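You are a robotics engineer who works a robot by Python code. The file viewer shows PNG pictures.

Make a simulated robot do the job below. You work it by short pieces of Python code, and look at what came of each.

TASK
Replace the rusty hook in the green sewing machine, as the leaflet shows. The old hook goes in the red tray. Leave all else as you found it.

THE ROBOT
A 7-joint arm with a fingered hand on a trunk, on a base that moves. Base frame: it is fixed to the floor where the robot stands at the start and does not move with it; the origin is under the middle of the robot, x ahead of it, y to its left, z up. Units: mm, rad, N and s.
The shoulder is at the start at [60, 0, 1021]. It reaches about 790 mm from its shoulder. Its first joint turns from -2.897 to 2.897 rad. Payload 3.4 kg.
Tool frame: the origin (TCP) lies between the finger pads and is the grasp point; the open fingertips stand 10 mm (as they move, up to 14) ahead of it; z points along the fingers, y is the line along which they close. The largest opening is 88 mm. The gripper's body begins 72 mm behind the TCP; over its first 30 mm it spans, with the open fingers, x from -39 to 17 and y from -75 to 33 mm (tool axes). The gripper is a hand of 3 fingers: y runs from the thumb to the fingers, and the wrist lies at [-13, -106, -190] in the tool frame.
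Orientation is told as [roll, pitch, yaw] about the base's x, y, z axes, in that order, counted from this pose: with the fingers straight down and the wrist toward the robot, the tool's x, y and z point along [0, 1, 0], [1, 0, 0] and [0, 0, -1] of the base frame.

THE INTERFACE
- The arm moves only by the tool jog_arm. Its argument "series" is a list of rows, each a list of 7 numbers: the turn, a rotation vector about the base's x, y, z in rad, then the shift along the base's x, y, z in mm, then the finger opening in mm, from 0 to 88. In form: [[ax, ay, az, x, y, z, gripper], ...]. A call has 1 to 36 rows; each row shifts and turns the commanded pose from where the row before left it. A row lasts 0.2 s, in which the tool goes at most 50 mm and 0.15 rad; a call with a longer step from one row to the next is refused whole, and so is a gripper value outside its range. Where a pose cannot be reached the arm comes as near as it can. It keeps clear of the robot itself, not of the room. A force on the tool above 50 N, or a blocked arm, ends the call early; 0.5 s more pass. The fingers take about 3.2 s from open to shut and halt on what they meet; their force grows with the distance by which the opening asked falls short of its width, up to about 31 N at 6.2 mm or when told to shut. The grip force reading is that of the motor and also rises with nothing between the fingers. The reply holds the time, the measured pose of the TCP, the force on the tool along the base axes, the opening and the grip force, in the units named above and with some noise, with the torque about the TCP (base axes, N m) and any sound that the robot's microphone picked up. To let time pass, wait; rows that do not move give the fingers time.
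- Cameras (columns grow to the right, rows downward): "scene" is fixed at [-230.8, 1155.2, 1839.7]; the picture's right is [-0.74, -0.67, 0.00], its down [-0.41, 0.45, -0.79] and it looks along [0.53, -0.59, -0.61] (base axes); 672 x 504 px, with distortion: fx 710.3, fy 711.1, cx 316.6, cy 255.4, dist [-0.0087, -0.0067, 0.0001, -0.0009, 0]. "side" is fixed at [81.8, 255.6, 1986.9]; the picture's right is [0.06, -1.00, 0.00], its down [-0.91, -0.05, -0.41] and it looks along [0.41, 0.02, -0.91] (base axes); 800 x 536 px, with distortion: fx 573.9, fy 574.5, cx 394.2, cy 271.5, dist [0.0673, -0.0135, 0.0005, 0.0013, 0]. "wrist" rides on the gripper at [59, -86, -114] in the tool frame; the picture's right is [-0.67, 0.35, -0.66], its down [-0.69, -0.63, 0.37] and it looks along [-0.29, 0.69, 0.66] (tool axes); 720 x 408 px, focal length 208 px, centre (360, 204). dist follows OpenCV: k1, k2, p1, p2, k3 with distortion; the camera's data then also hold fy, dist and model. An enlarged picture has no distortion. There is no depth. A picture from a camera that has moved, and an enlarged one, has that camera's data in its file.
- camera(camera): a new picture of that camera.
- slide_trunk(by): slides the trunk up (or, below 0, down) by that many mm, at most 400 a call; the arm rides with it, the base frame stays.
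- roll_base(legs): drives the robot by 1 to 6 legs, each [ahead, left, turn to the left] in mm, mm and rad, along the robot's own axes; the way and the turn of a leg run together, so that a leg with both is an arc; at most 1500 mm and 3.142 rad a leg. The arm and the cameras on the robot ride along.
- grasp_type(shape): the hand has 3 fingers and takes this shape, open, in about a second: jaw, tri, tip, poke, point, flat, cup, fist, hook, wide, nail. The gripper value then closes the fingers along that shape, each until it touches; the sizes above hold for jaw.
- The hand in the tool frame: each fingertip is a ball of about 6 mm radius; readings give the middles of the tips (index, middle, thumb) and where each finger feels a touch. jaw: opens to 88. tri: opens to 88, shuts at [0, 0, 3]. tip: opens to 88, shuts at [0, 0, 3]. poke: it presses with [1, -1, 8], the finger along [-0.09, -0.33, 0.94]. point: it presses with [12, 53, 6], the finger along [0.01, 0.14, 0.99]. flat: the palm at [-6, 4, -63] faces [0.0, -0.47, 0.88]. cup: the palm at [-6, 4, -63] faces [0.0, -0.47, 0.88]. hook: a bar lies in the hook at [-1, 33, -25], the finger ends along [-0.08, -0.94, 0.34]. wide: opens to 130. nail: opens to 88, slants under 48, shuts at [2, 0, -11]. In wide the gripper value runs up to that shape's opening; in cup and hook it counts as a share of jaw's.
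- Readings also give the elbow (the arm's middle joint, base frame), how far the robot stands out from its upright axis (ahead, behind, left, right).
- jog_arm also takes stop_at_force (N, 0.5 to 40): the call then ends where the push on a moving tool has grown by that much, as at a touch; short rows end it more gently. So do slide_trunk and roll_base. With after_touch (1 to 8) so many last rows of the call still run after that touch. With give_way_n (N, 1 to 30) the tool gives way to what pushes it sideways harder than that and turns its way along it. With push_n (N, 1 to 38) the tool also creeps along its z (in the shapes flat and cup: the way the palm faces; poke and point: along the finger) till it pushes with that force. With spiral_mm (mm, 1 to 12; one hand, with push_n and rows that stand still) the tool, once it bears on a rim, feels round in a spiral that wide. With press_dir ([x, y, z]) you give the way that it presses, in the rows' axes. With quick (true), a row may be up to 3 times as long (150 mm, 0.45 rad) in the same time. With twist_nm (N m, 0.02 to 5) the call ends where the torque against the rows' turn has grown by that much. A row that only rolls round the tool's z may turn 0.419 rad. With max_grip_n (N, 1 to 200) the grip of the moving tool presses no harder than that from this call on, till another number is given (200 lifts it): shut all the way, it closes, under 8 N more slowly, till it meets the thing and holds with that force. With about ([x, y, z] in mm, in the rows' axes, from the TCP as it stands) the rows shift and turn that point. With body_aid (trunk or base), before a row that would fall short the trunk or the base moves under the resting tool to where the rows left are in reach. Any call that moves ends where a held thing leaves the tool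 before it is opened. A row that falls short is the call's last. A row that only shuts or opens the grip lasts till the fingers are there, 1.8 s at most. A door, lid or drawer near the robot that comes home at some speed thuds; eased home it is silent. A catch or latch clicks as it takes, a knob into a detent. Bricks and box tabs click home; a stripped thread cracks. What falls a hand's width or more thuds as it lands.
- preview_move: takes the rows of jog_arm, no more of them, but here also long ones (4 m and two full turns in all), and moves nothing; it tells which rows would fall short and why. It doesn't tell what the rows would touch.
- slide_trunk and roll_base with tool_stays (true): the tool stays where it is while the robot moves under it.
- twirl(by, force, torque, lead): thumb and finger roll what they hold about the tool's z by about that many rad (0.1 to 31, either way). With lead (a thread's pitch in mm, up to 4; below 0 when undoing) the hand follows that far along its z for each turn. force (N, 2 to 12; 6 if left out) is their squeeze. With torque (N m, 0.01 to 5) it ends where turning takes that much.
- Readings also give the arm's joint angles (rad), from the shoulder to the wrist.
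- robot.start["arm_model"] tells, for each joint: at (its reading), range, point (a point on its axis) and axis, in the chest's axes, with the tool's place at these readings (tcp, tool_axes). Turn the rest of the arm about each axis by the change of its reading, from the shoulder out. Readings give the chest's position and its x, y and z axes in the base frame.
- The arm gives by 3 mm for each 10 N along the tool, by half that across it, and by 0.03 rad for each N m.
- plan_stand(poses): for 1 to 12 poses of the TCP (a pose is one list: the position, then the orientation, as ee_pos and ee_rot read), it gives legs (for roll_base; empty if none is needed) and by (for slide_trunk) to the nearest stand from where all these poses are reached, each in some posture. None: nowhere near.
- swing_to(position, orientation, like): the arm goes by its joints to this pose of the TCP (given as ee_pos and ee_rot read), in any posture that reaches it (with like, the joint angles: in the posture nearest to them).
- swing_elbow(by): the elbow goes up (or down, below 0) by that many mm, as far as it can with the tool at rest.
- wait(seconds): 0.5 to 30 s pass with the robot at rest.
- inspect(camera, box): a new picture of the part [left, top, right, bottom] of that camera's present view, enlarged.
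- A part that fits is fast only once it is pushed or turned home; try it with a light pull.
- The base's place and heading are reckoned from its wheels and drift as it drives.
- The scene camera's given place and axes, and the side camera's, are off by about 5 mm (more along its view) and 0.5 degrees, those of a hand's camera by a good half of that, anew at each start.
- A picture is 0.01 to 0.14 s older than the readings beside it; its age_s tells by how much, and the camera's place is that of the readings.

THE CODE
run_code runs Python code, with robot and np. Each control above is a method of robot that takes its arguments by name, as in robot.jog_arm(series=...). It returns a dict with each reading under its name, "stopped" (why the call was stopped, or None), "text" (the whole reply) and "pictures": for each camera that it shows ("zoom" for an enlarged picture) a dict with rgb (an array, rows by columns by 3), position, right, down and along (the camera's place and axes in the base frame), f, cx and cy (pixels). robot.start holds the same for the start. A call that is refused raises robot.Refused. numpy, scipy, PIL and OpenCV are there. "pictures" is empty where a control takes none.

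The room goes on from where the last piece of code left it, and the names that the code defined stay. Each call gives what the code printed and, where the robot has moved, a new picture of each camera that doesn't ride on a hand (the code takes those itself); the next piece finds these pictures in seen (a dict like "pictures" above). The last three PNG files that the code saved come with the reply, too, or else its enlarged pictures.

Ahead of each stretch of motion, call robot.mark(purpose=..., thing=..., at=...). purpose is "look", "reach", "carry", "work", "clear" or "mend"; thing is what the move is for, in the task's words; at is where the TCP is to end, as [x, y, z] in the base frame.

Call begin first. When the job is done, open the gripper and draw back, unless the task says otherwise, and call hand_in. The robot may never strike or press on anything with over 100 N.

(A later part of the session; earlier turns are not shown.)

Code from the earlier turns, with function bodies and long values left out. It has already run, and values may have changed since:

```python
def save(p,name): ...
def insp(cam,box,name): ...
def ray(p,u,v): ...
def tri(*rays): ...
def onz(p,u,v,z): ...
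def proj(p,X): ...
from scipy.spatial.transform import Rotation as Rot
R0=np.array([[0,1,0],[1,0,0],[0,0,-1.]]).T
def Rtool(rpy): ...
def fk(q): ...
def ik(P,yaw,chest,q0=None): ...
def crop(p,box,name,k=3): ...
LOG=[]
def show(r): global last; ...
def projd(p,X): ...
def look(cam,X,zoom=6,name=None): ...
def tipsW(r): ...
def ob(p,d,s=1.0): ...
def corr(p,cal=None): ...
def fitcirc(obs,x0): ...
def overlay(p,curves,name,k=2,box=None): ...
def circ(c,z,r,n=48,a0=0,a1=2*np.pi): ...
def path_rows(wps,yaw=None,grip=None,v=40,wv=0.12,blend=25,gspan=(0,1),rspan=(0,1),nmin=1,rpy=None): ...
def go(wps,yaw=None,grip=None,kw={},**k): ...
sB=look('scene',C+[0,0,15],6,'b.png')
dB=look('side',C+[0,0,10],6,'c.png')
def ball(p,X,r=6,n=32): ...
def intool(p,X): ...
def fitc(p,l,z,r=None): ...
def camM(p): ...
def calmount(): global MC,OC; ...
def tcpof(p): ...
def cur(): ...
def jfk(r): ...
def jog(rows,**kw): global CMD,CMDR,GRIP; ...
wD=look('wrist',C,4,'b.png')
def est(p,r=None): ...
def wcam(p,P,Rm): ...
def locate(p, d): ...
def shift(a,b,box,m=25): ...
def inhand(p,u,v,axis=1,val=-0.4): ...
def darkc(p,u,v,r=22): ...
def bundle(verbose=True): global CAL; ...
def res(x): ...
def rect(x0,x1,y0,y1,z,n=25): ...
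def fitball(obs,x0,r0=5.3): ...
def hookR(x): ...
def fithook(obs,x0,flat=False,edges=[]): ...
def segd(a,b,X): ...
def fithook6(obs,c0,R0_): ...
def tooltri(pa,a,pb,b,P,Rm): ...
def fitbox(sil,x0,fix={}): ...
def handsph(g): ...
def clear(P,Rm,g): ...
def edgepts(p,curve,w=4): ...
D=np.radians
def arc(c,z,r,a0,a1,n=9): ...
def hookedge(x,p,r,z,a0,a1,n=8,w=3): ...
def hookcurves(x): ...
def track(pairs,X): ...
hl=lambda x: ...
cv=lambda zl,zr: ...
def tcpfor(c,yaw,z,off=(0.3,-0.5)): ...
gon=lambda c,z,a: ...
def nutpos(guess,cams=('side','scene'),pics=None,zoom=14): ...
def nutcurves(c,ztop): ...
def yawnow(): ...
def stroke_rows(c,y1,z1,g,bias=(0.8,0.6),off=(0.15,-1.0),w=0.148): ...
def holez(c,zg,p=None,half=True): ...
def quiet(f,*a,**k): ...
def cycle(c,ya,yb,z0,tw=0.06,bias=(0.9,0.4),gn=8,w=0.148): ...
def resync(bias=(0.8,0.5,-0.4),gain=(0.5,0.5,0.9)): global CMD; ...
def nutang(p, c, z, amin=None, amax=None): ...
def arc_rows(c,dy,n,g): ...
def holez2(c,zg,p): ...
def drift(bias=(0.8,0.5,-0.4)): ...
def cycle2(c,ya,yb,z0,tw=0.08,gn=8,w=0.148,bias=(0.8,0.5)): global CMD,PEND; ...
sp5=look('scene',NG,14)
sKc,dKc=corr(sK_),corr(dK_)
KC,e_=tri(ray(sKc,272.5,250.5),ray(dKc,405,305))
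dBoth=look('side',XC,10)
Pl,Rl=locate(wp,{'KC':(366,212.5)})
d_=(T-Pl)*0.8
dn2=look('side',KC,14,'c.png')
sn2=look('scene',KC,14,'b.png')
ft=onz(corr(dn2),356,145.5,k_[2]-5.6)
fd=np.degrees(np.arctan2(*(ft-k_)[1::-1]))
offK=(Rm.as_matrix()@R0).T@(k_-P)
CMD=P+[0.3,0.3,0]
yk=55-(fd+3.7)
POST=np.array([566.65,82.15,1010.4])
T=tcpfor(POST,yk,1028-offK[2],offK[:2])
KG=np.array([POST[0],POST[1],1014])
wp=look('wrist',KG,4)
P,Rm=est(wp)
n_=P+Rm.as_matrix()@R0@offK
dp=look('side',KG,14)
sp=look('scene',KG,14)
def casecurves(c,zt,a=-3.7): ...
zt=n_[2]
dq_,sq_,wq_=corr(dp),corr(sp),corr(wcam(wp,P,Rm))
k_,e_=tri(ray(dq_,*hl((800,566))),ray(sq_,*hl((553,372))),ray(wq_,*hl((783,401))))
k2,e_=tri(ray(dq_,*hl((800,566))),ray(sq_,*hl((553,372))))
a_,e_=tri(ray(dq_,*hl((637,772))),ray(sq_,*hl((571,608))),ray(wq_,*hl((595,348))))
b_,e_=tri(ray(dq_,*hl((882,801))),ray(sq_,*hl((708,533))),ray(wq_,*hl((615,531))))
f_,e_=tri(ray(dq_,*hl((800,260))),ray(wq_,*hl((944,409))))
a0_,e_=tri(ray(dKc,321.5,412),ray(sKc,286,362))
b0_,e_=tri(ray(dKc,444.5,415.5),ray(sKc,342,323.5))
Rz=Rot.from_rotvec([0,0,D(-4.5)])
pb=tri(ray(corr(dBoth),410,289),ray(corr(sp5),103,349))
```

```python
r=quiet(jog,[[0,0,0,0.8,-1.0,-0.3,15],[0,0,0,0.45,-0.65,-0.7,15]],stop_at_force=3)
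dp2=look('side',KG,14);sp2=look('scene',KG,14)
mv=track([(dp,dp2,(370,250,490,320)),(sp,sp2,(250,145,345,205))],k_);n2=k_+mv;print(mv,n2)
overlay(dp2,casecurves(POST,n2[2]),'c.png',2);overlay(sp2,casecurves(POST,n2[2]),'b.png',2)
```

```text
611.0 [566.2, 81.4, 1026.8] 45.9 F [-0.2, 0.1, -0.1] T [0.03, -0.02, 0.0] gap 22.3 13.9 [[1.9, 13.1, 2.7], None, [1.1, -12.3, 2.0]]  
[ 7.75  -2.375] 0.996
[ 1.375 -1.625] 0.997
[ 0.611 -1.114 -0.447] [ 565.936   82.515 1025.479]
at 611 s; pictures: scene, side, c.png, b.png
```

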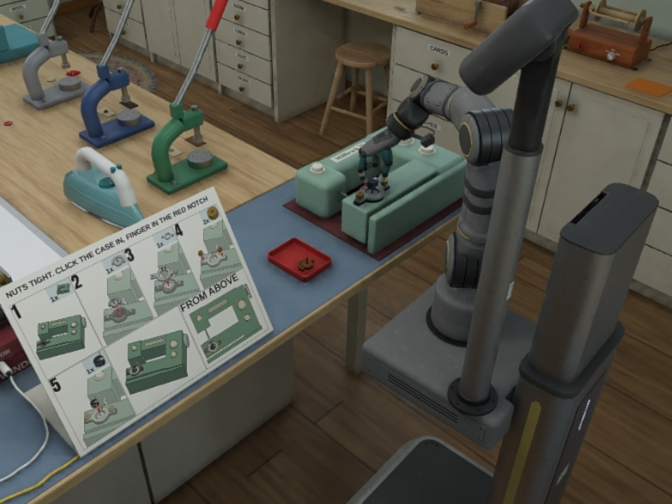

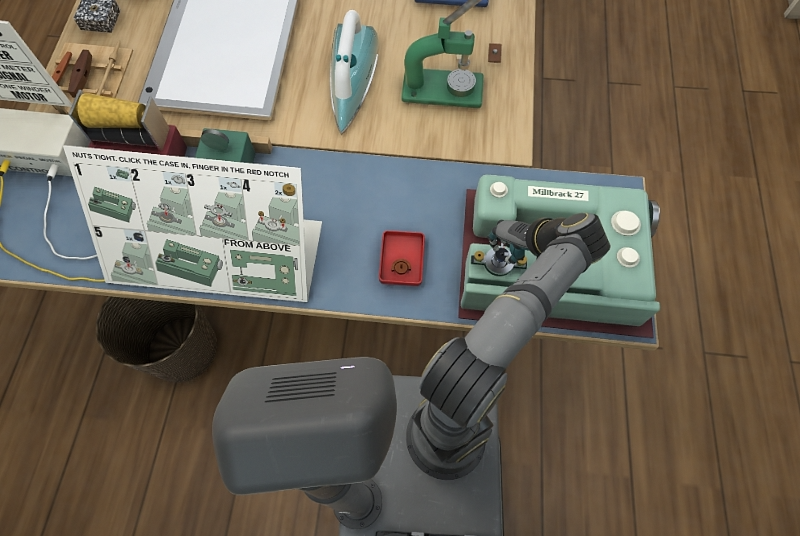

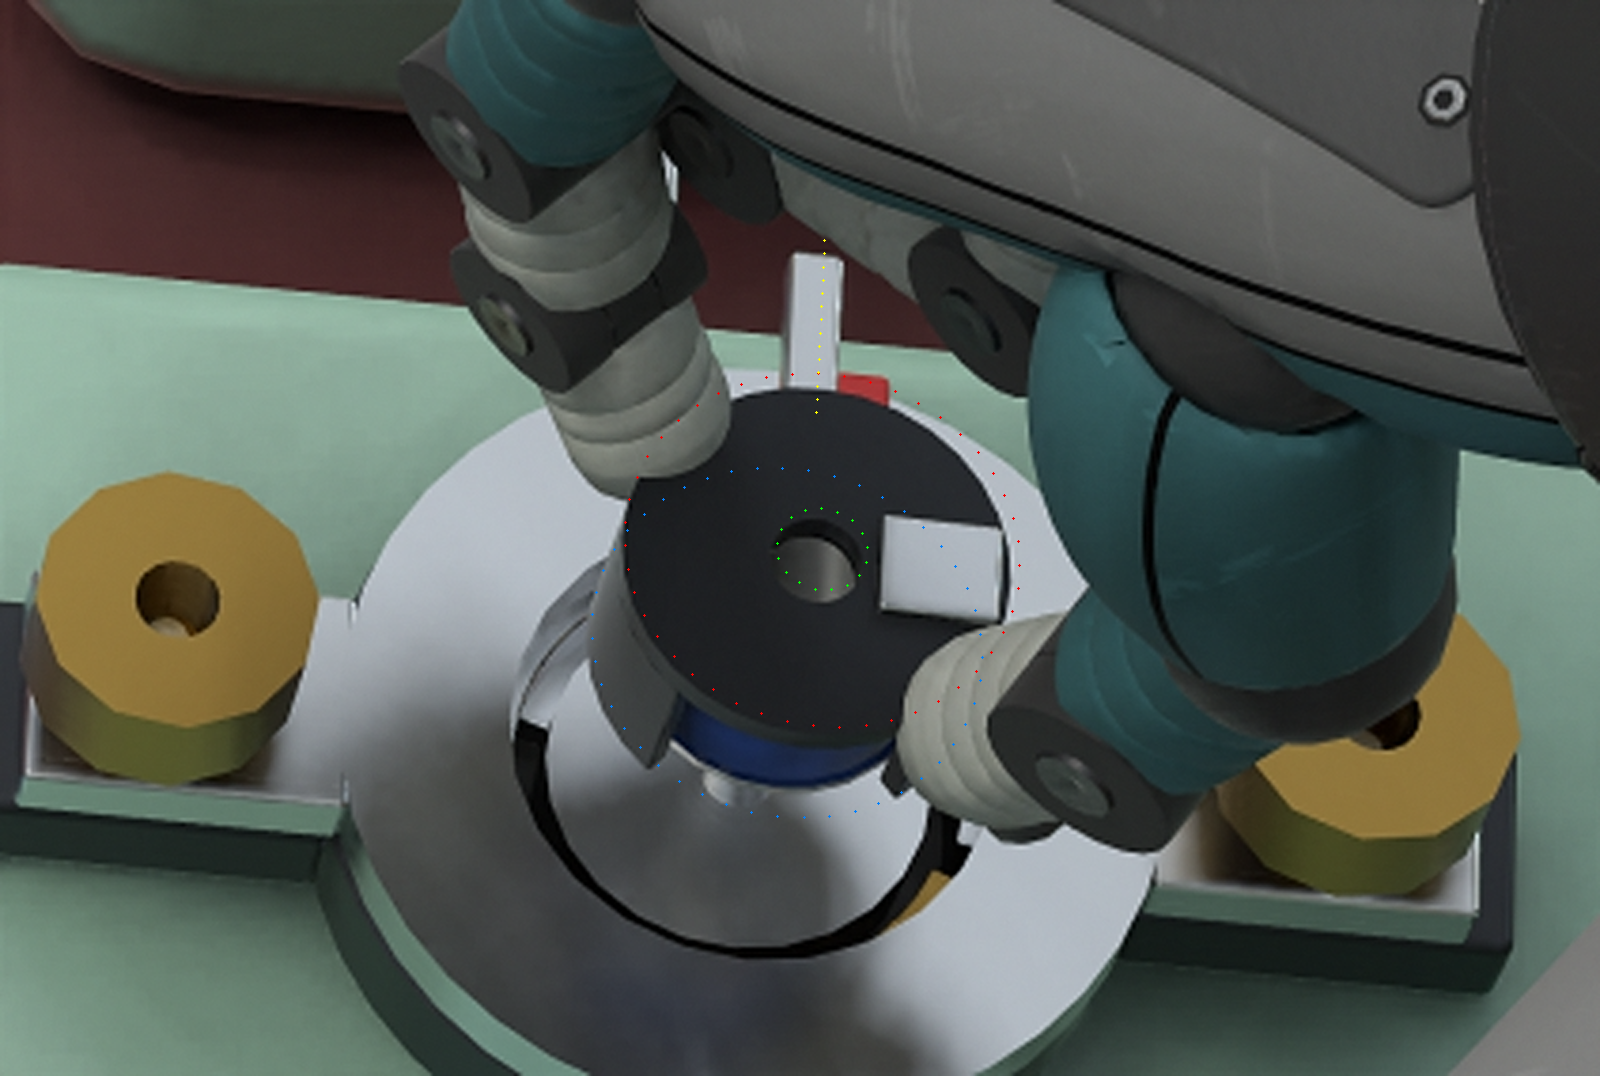

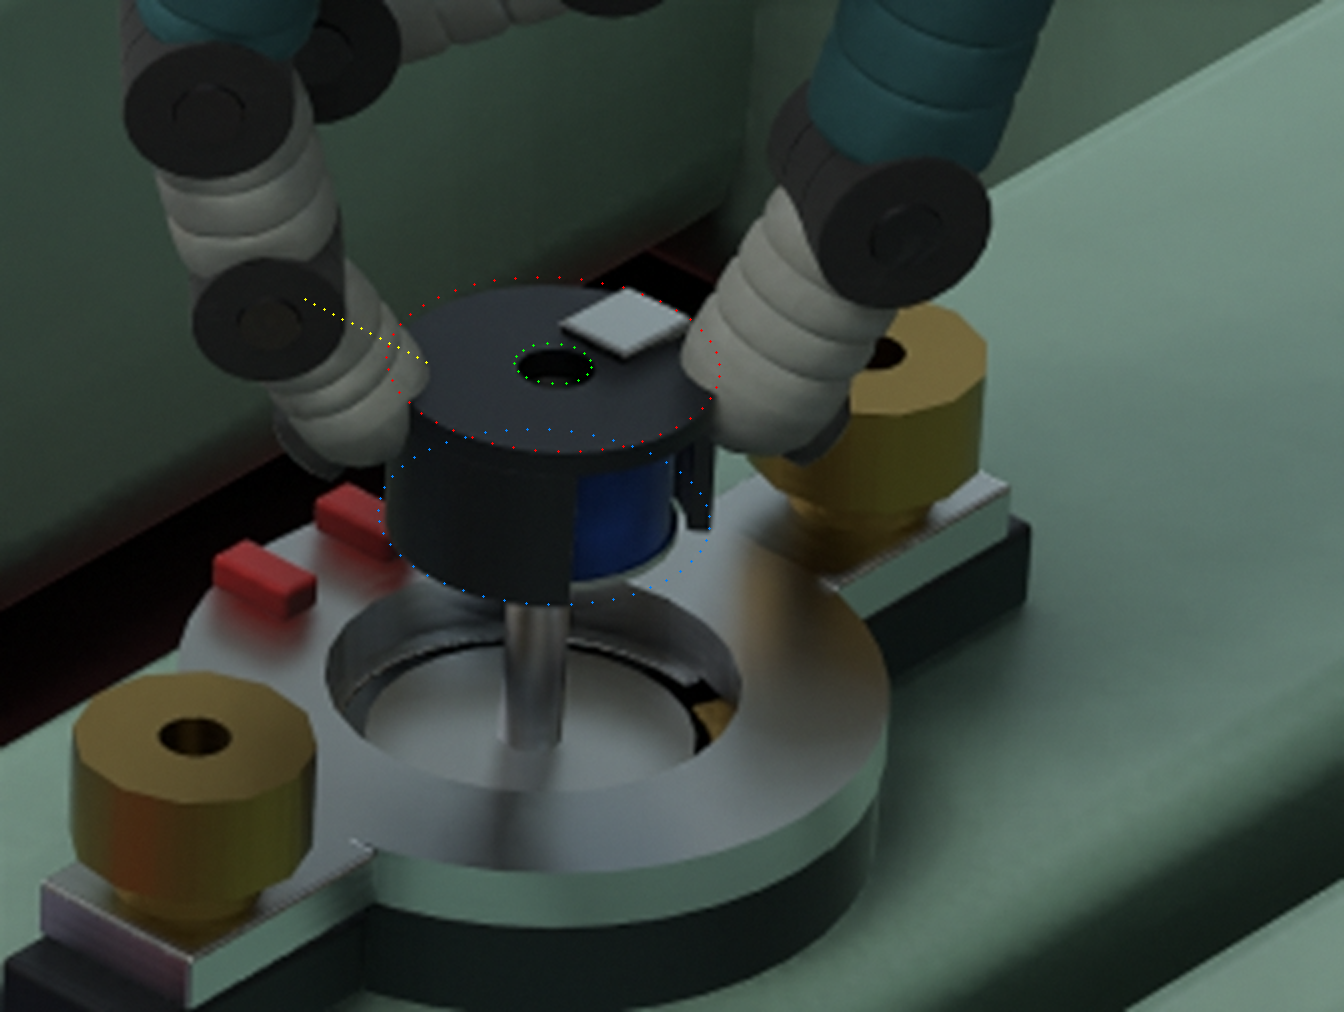

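```python
r=quiet(jog,[[0,0,0,0.4,-0.3,-1,15],[0,0,0,0,0,-1.5,15],[0,0,0,0,0,-2,15]]+[[0,0,0,0,0,-2.5,15]]*4,stop_at_force=4)
dp3=look('side',KG,14);sp3=look('scene',KG,14);wp3=look('wrist',KG,4,'a.png');P,Rm=est(wp3);print(P)
overlay(dp3,casecurves(POST,P[2]-1.4),'c.png',2);overlay(sp3,casecurves(POST,P[2]-1.4),'b.png',2)
```

```text
612.8 [568.6, 81.1, 1012.7] 46.0 F [-0.2, -0.6, -0.1] T [0.02, -0.03, 0.02] gap 22.3 14.1 [[1.5, 12.2, 3.3], None, [0.9, -11.8, 1.9]]  
[ 568.791   80.113 1012.467]
at 613 s; pictures: scene, side, a.png, c.png, b.png
```

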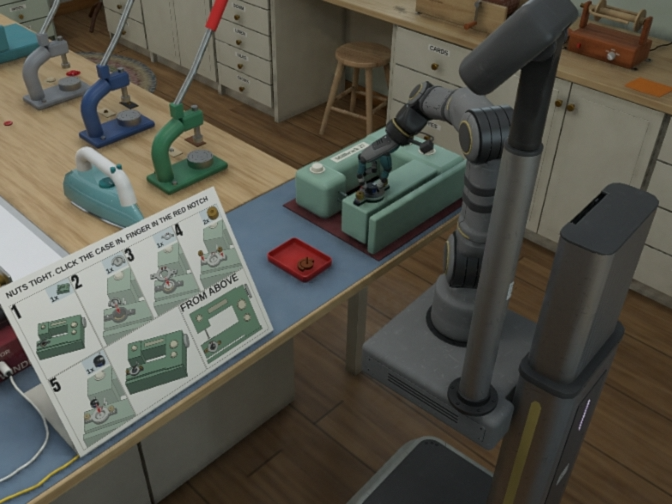

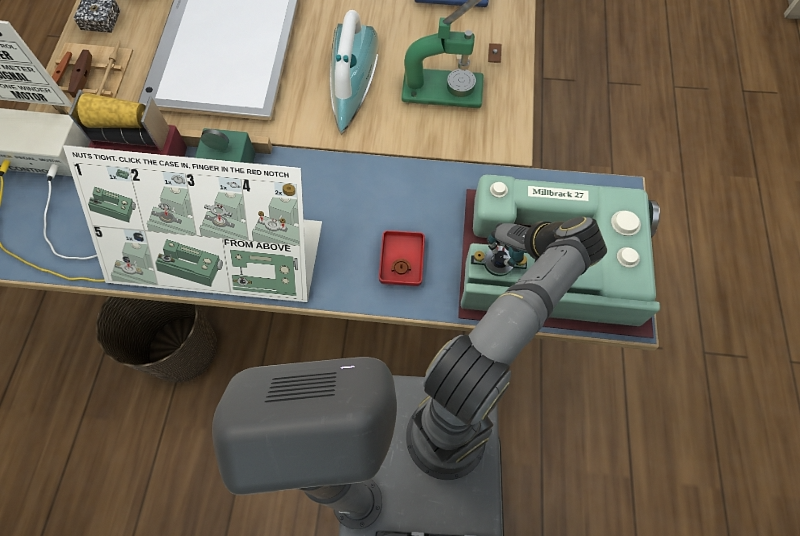

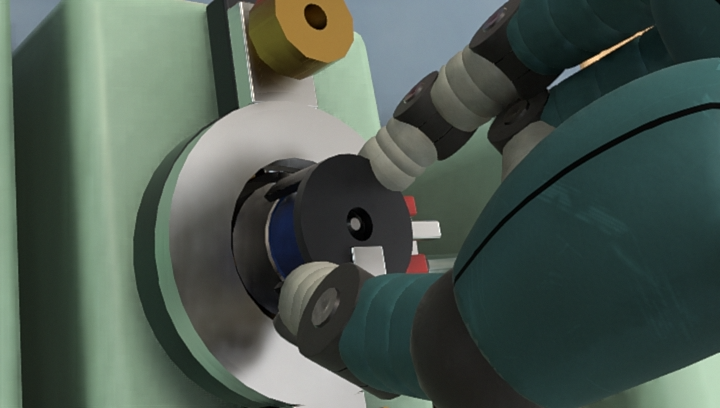

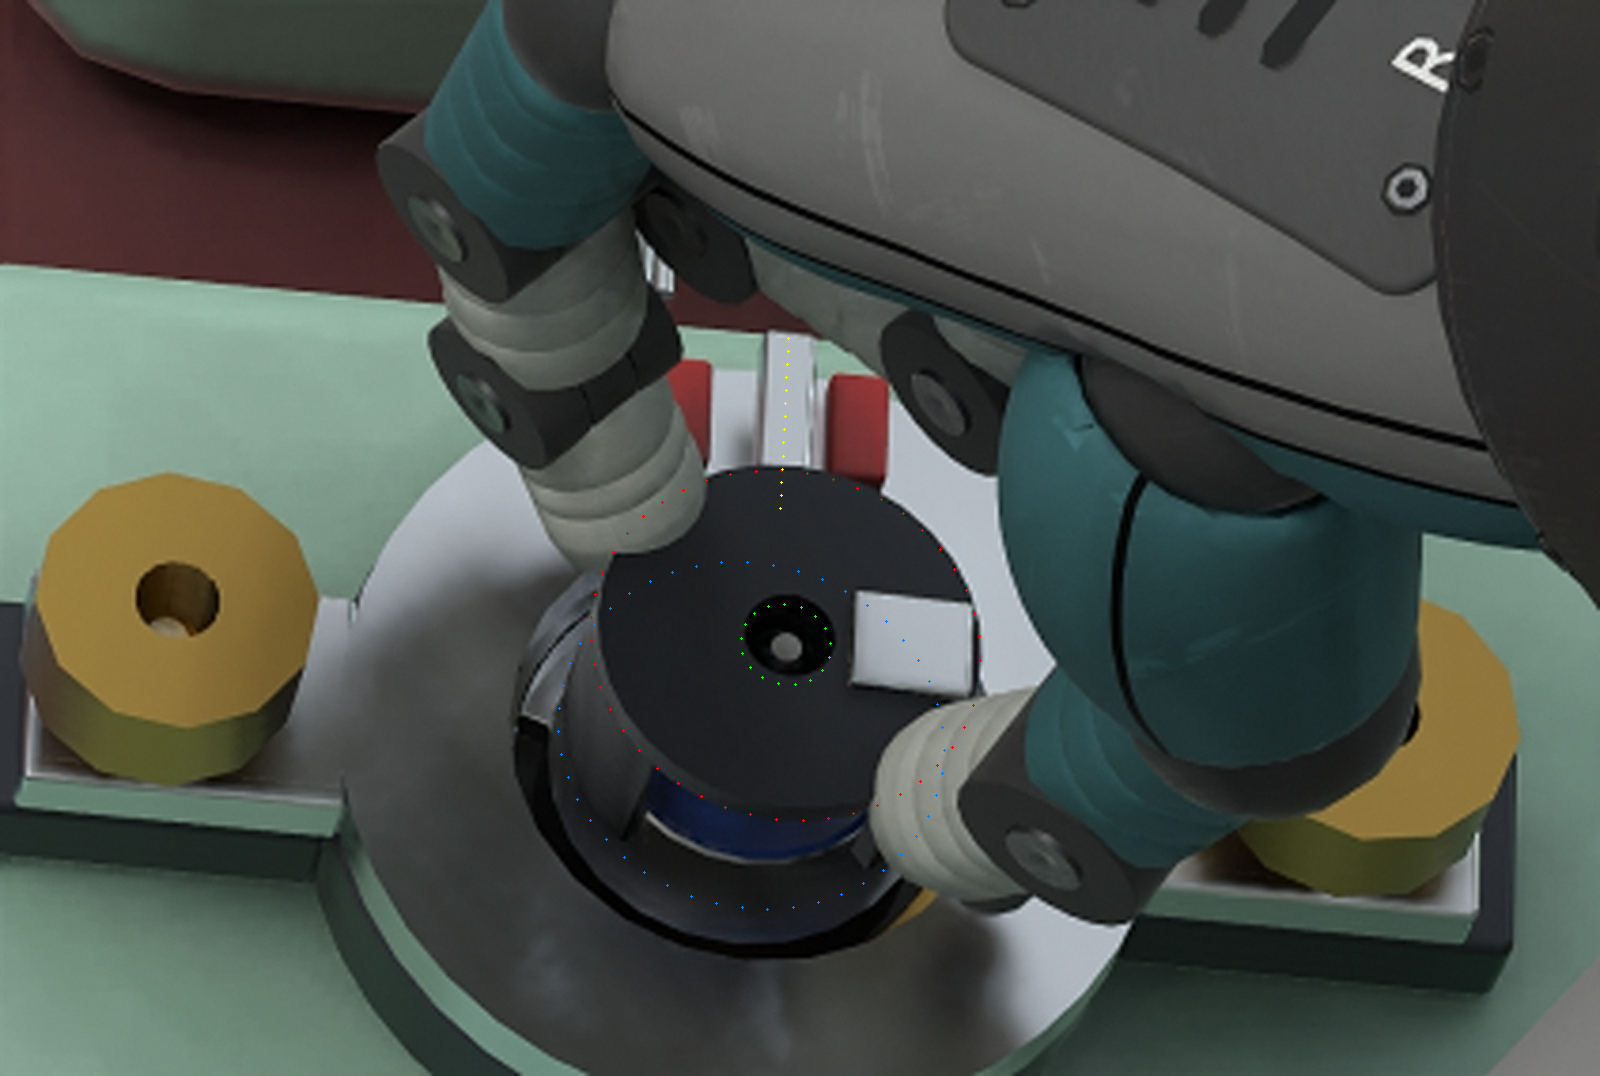

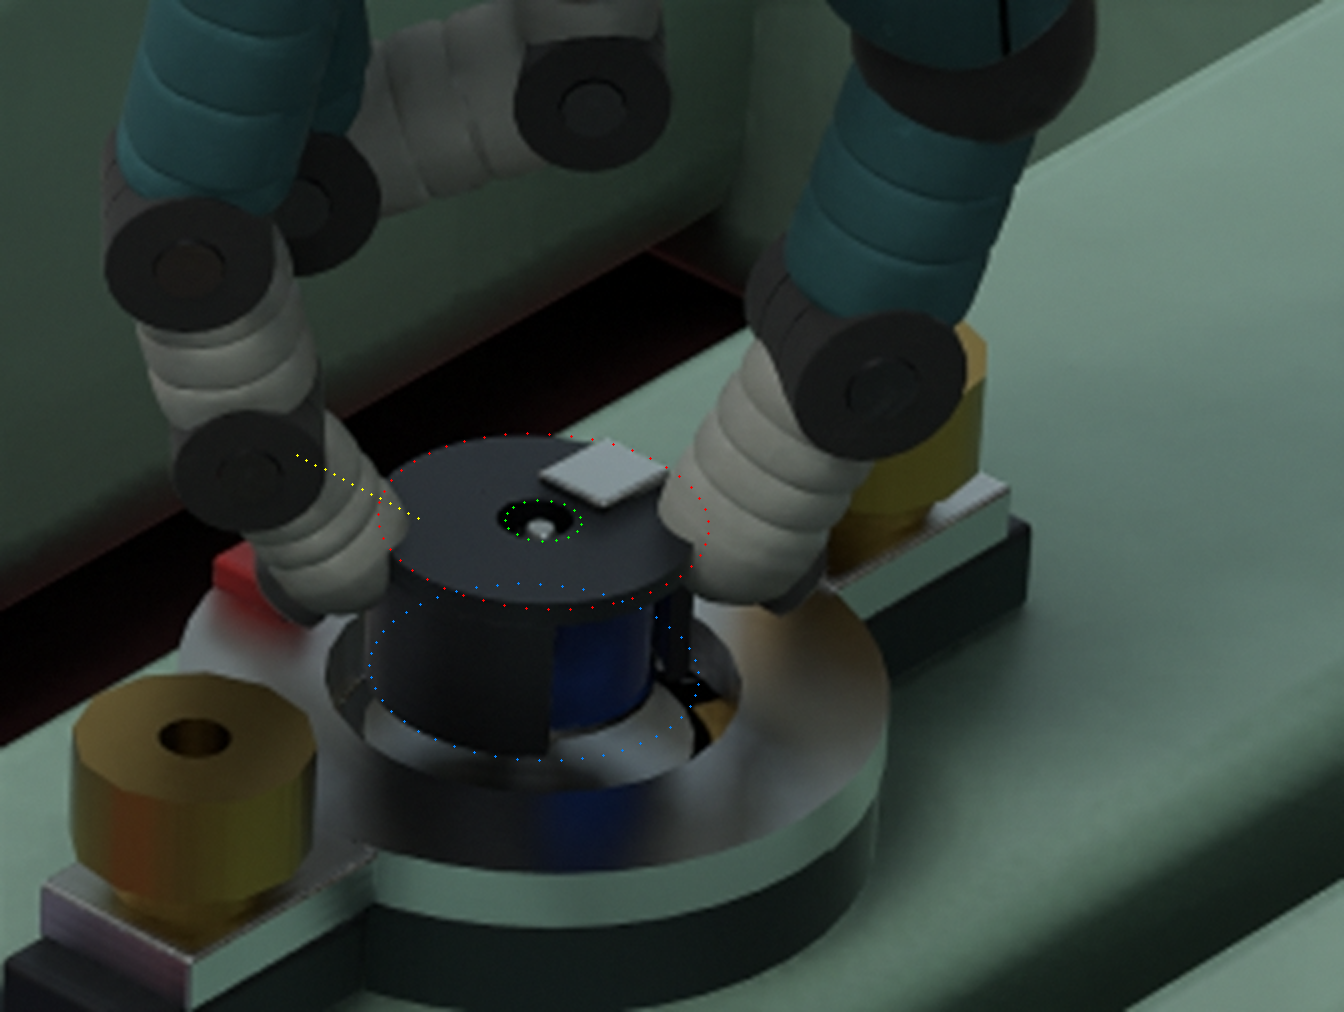

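```python
robot.mark(purpose="work",thing="bobbin case",at=[567.8,81,1006.5])
r=quiet(jog,[[0,0,0,-0.5,0.2,-1.5,15],[0,0,0,0,0,-1.5,15]]+[[0,0,0,0,0,-1,15]]*6,stop_at_force=12,max_grip_n=16)
print(r['text'])
dp3=look('side',KG,14);sp3=look('scene',KG,14);wp3=look('wrist',KG,4,'a.png');P,Rm=est(wp3);print(P)
overlay(dp3,casecurves(POST,1005.5),'c.png',2);overlay(sp3,casecurves(POST,1005.5),'b.png',2)
```

```text
614.6 [567.1, 81.3, 1007.2] 45.9 F [-0.4, 1.3, 8.8] T [0.01, 0.0, -0.01] gap 21.8 15.6 [[-0.2, 14.1, 2.9], None, [0.4, -13.3, 2.9]]  
['heard: snap']
clock: 614.6
ee_pos: [567.1, 81.3, 1007.2]
ee_rot: [0.002, -0.004, 0.801]
force: [-0.4, 1.3, 8.8]
torque: [0.01, 0.0, -0.01]
finger_gap: 21.8
gripper_force: 15.6
shape: tip
fingertips: [[0.1, 15.5, 2.8], [-7.4, -2.3, -48.7], [1.3, -15.1, 2.2]]
touch: [[-0.2, 14.1, 2.9], -, [0.4, -13.3, 2.9]]
joint angles: [0.929, -0.124, 0.293, 2.084, 0.745, 1.189, -1.723]
elbow: [263.9, 173.0, 1282.8]
joints allow a turn about the tool's z of: [4.363, -2.443]
trunk travel left (down, up): [-494.0, 96.0]
robot x, y, heading: [193.5, 172.9, 0.006]
stands out: [409.0, 273.0, 264.0, 280.0]
chest position: [194.0, 168.6, 1020.6]
chest axes: [[1.0, 0.0066, 0.001], [-0.0066, 1.0, -0.0007], [-0.001, 0.0007, 1.0]]
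heard: snap
[ 567.34    80.669 1006.747]
at 615 s; pictures: scene, side, a.png, c.png, b.png
```

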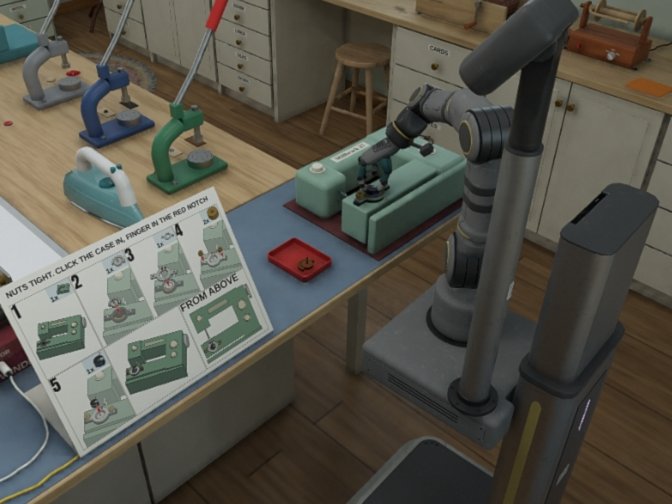

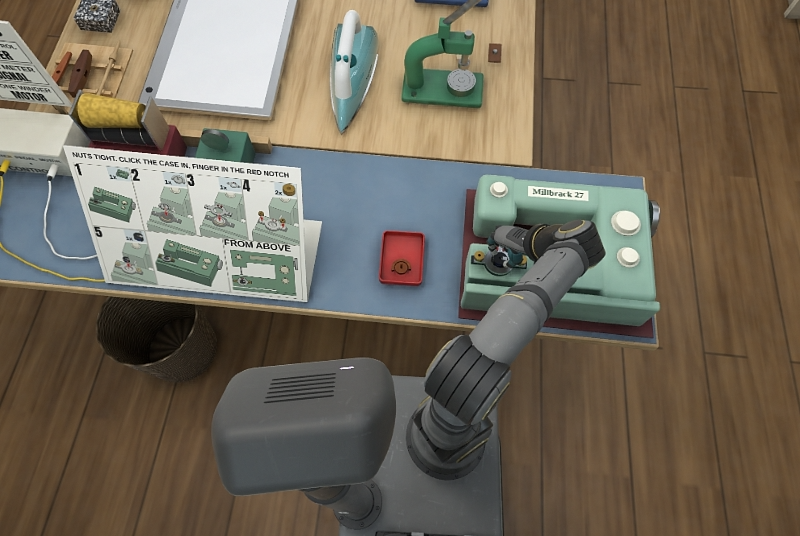

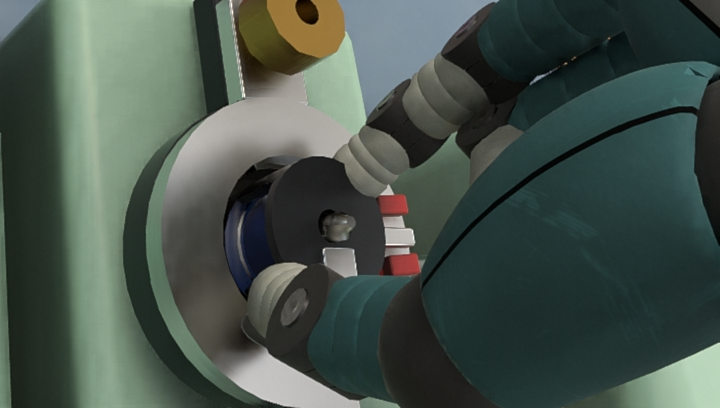

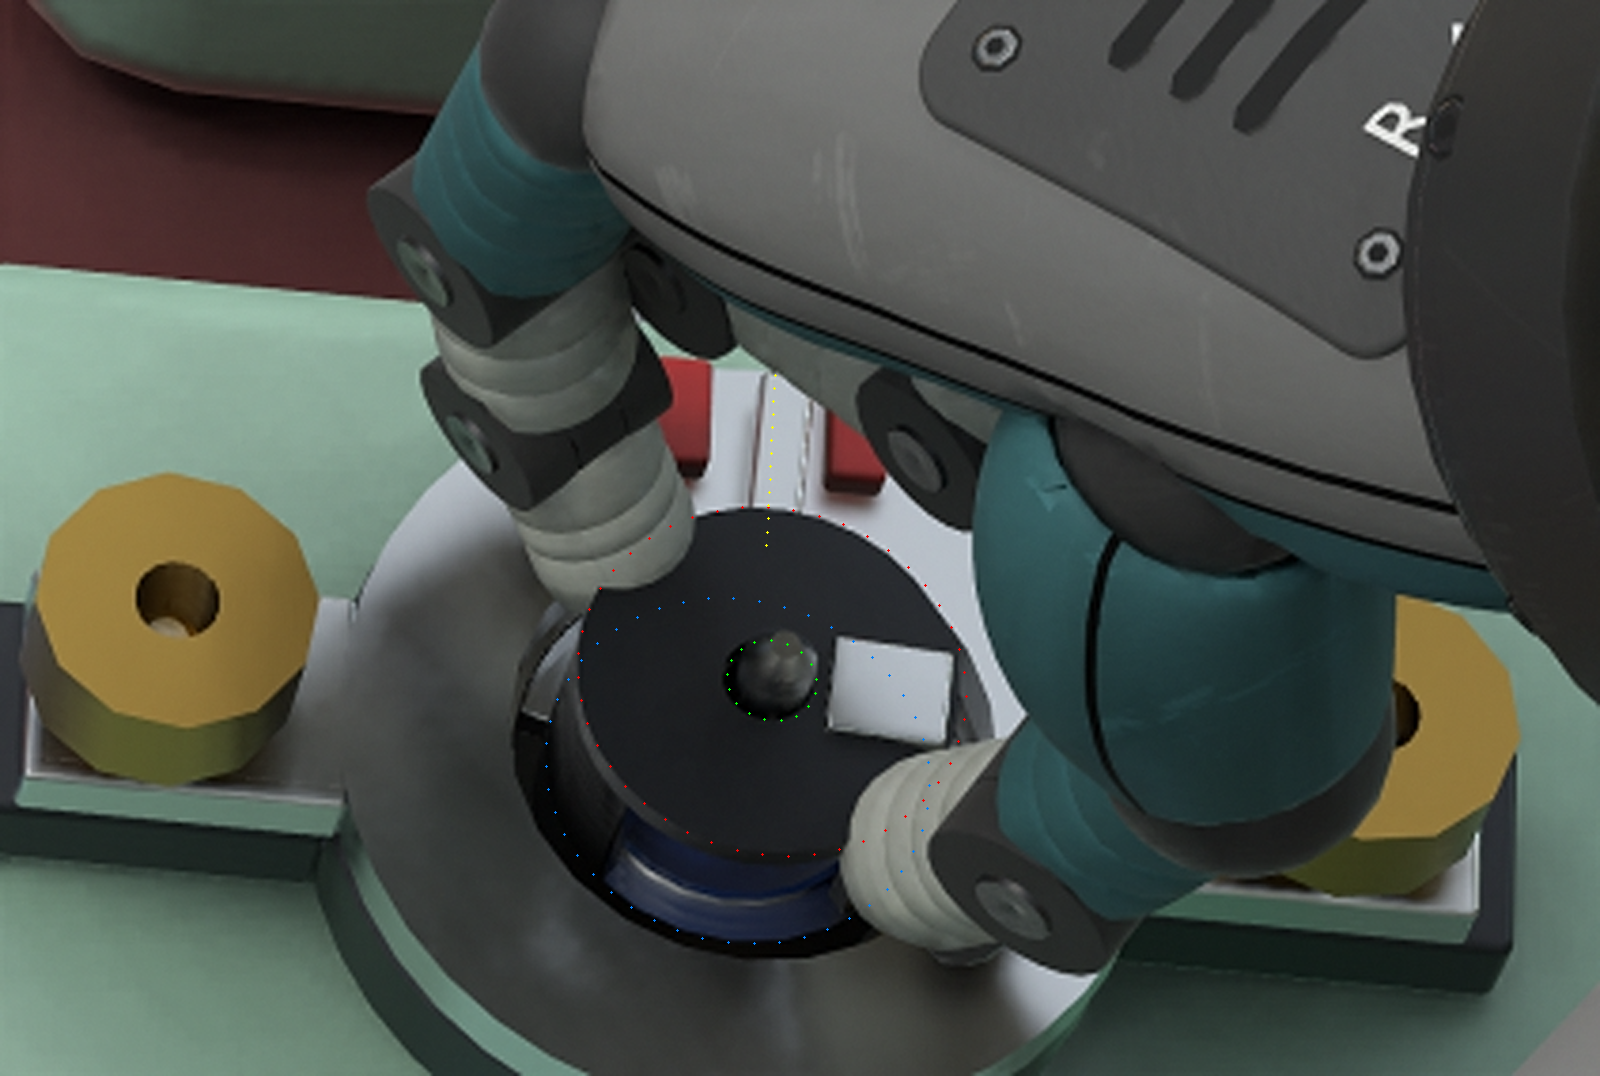

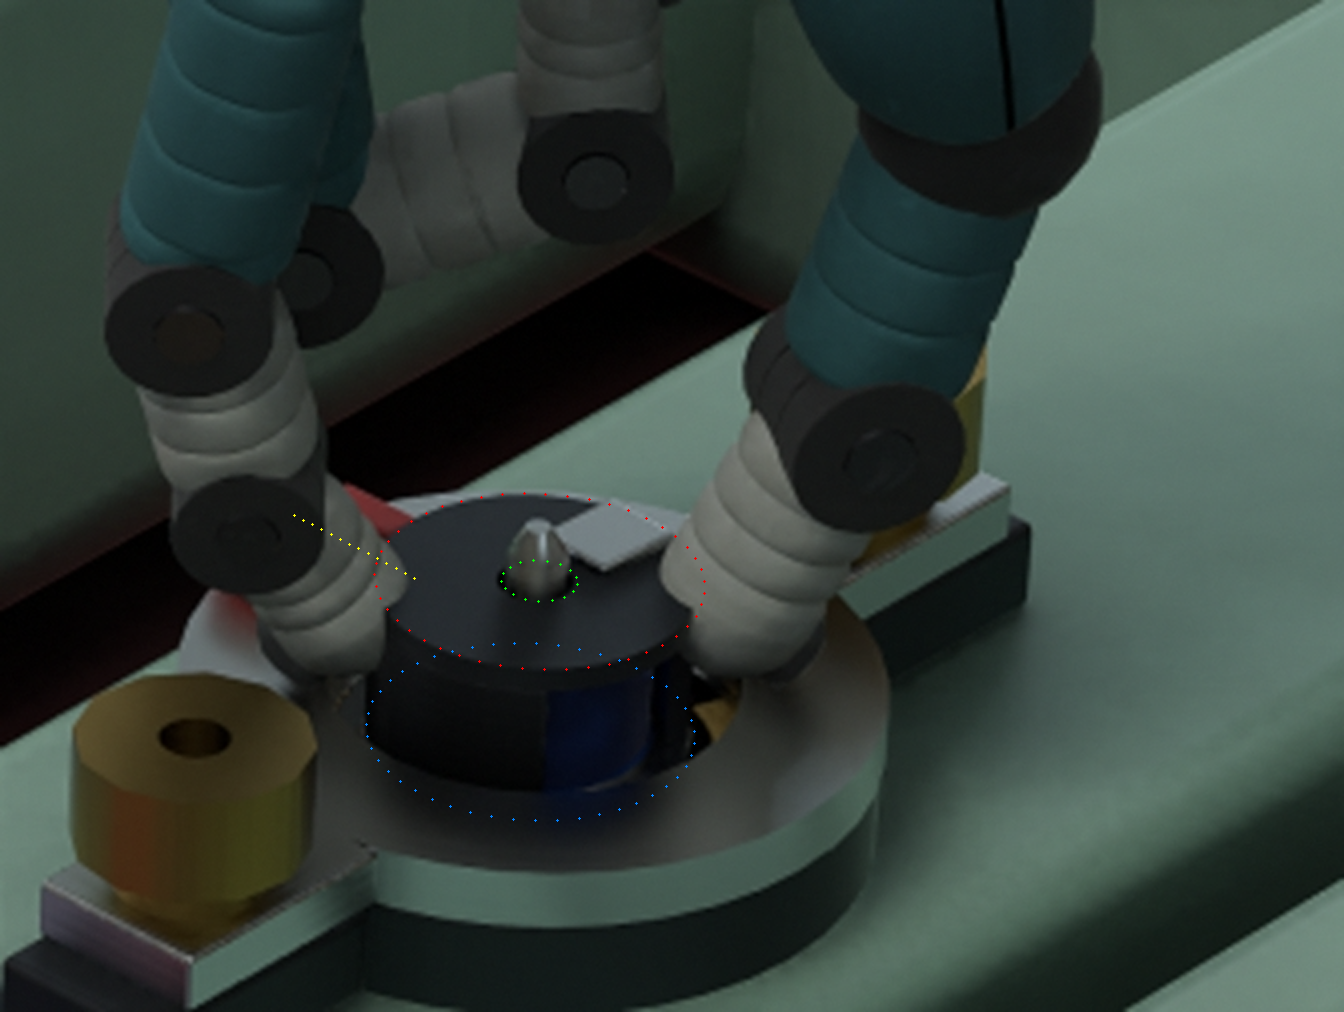

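```python
r=quiet(jog,[[0,0,0,0,0,1.2,15],[0,0,0,0,0,1.2,15],[0,0,0,0,0,0.8,15],[0,0,0,0,0,0,15],[0,0,0,0,0,0,15],[0,0,0,0,0,0,15]])
print(r.get('mean force'))
for k in range(3):
    if r['mean force'][2]<-1.2: break
    r=quiet(jog,[[0,0,0,0,0,0.6,15],[0,0,0,0,0,0,15],[0,0,0,0,0,0,15],[0,0,0,0,0,0,15]]);print(r.get('mean force'))
dp4=look('side',KG,14);sp4=look('scene',KG,14)
print(track([(dp3,dp4,(355,300,480,365)),(sp3,sp4,(225,250,325,340))],np.array([*POST[:2],1005.5])))
overlay(dp4,casecurves(POST,1005.5),'c.png',2);overlay(sp4,casecurves(POST,1005.5),'b.png',2)
```

```text
616.0 [566.6, 81.1, 1007.7] 45.9 F [1.1, 2.0, 1.6] T [0.0, -0.02, -0.03] gap 21.8 16.1 [[0.5, 13.1, 2.8], None, [0.0, -10.9, 1.8]]  
[0.96, 1.93, 1.83]
616.9 [567.4, 80.2, 1006.7] 45.9 F [-0.1, -0.3, 0.2] T [0.0, 0.01, -0.04] gap 23.1 16.4 [[2.3, 12.6, 3.1], None, [-1.2, -11.4, 2.6]]  
['heard: pop']
[-0.51, -0.03, 0.41]
617.8 [567.4, 80.2, 1008.7] 45.9 F [0.7, 0.0, 0.2] T [0.02, -0.03, 0.01] gap 22.6 16.0 [[3.3, 12.9, 2.5], None, [0.7, -12.0, 2.0]]  
[-0.21, -0.1, 0.47]
618.8 [567.5, 80.2, 1008.7] 45.9 F [0.1, 0.2, 1.0] T [0.02, -0.01, 0.0] gap 22.5 15.9 [[3.6, 13.2, 3.9], None, [0.7, -11.9, 2.0]]  
[-0.1, -0.05, 0.97]
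[ 1.125 -7.75 ] 0.924
[-0.125 -7.   ] 0.912
[0.366 0.002 1.272]
at 619 s; pictures: scene, side, c.png, b.png
```

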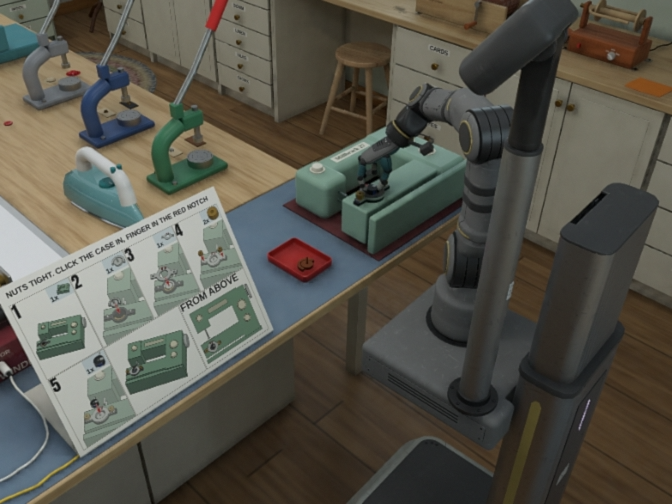

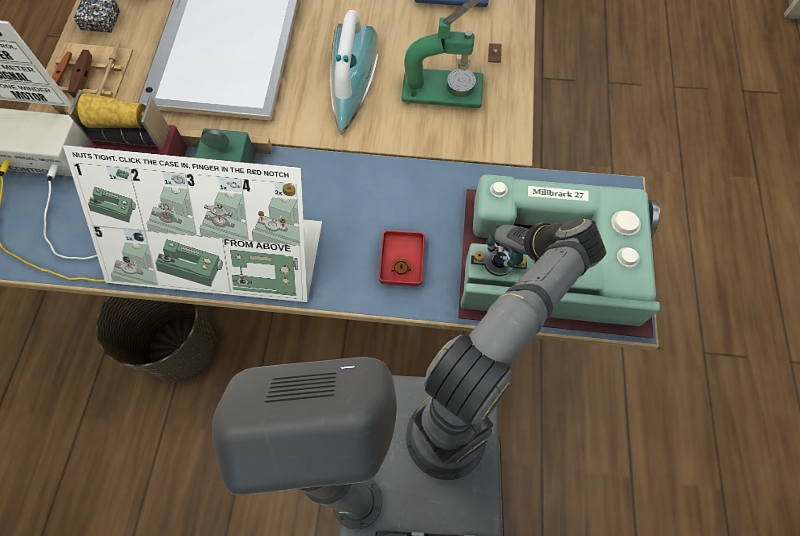

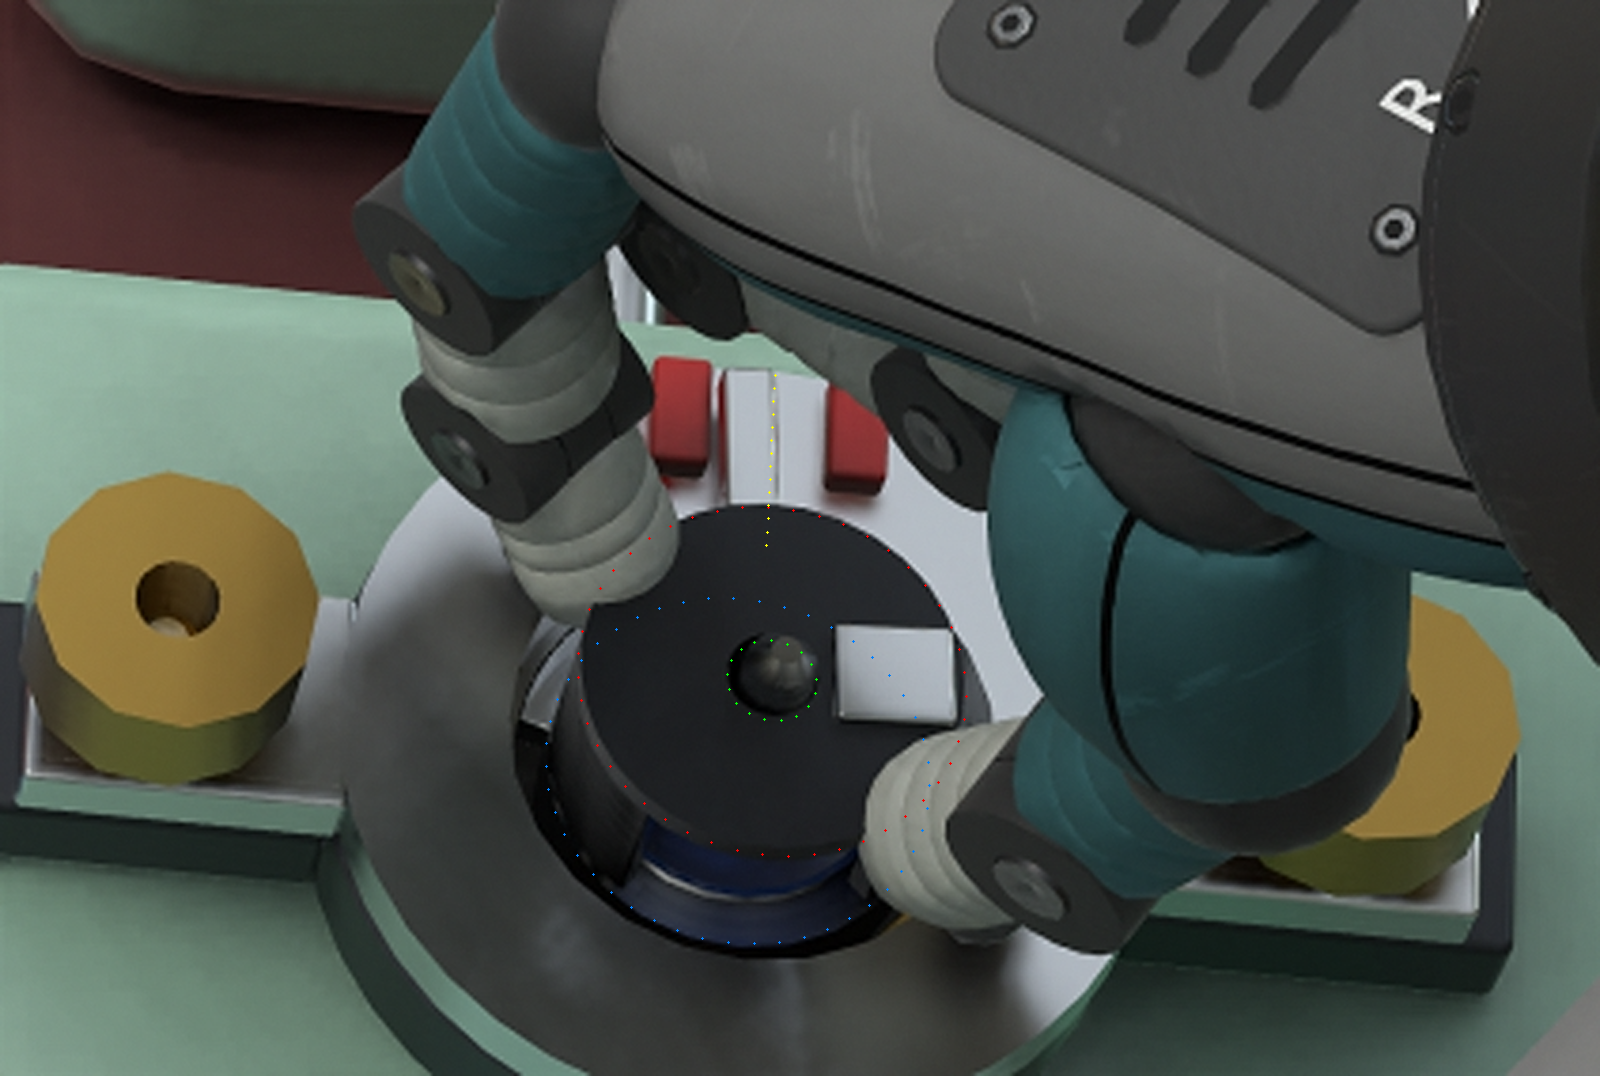

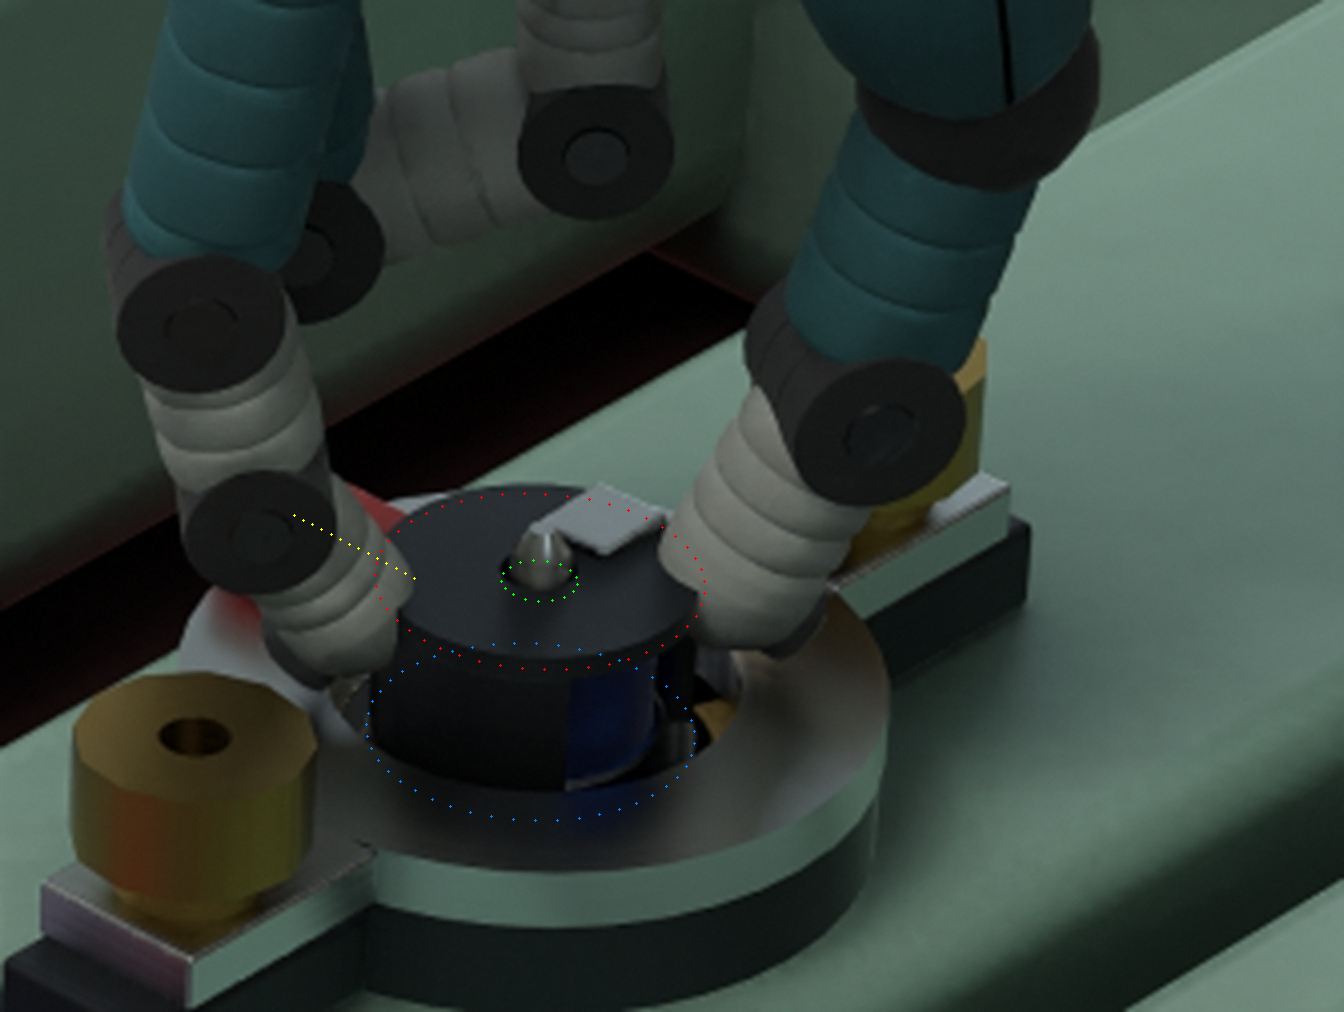

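```python
for i,L in enumerate(LOG):
    if 'heard' in L.get('text',''): print(i,L['clock'],[l for l in L['text'].split('\n') if 'heard' in l],L['force'],L['torque'])
for L in LOG[2:5]+LOG[-6:]: print(L['clock'],L['ee_pos'],L['fingertips'],L.get('touch'),L.get('mean force'),L['torque'])
overlay(sB,casecurves(POST,1005.5),'b.png',5,(240,170,440,330));overlay(dB,casecurves(POST,1005.5),'c.png',5,(300,180,500,350))
save(wD,'a.png')
```

```text
4 12.9 ['heard: pop'] [0.0, 0.2, -1.1] [0.02, -0.02, 0.0]
57 338.9 ['heard: thud'] [-0.3, -0.3, -0.3] [-0.02, -0.02, 0.02]
141 614.6 ['heard: snap'] [-0.4, 1.3, 8.8] [0.01, 0.0, -0.01]
143 616.9 ['heard: pop'] [-0.1, -0.3, 0.2] [0.0, 0.01, -0.04]
8.2 [566.9, 81.7, 1006.8] [[0.7, 23.8, 3.7], [-7.1, -3.4, -40.4], [0.0, -25.1, 1.7]] [[3.3, 25.9, 10.4], None, None] None [0.02, -0.01, 0.02]
9.7 [568.1, 81.5, 1006.5] [[0.3, 15.5, 3.3], [-7.0, -2.8, -47.1], [0.0, -16.1, 1.8]] [[0.9, 12.4, 2.6], None, [0.5, -11.1, 1.7]] [1.24, -1.49, 0.96] [-0.02, -0.02, -0.02]
12.9 [568.1, 82.6, 1035.1] [[-0.3, 16.1, 2.7], [-7.1, -2.2, -49.0], [0.0, -16.1, 1.8]] [[-0.6, 12.6, 2.6], None, [-1.1, -12.0, 2.5]] None [0.02, -0.02, 0.0]
612.8 [568.6, 81.1, 1012.7] [[0.8, 16.9, 2.0], [-7.4, -2.3, -48.7], [1.3, -15.3, 1.5]] [[1.5, 12.2, 3.3], None, [0.9, -11.8, 1.9]] None [0.02, -0.03, 0.02]
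614.6 [567.1, 81.3, 1007.2] [[0.1, 15.5, 2.8], [-7.4, -2.3, -48.7], [1.3, -15.1, 2.2]] [[-0.2, 14.1, 2.9], None, [0.4, -13.3, 2.9]] None [0.01, 0.0, -0.01]
616.0 [566.6, 81.1, 1007.7] [[0.1, 15.5, 2.8], [-7.4, -2.3, -48.7], [1.3, -15.1, 2.2]] [[0.5, 13.1, 2.8], None, [0.0, -10.9, 1.8]] [0.96, 1.93, 1.83] [0.0, -0.02, -0.03]
616.9 [567.4, 80.2, 1006.7] [[2.9, 15.8, 2.6], [-7.4, -2.3, -48.7], [-0.7, -15.1, 2.4]] [[2.3, 12.6, 3.1], None, [-1.2, -11.4, 2.6]] [-0.51, -0.03, 0.41] [0.0, 0.01, -0.04]
617.8 [567.4, 80.2, 1008.7] [[2.9, 15.8, 2.6], [-7.4, -2.3, -48.7], [0.0, -14.8, 2.3]] [[3.3, 12.9, 2.5], None, [0.7, -12.0, 2.0]] [-0.21, -0.1, 0.47] [0.02, -0.03, 0.01]
618.8 [567.5, 80.2, 1008.7] [[2.9, 15.8, 2.6], [-7.4, -2.3, -48.7], [1.4, -15.8, 1.7]] [[3.6, 13.2, 3.9], None, [0.7, -11.9, 2.0]] [-0.1, -0.05, 0.97] [0.02, -0.01, 0.0]
at 619 s; pictures: b.png, c.png, a.png
```

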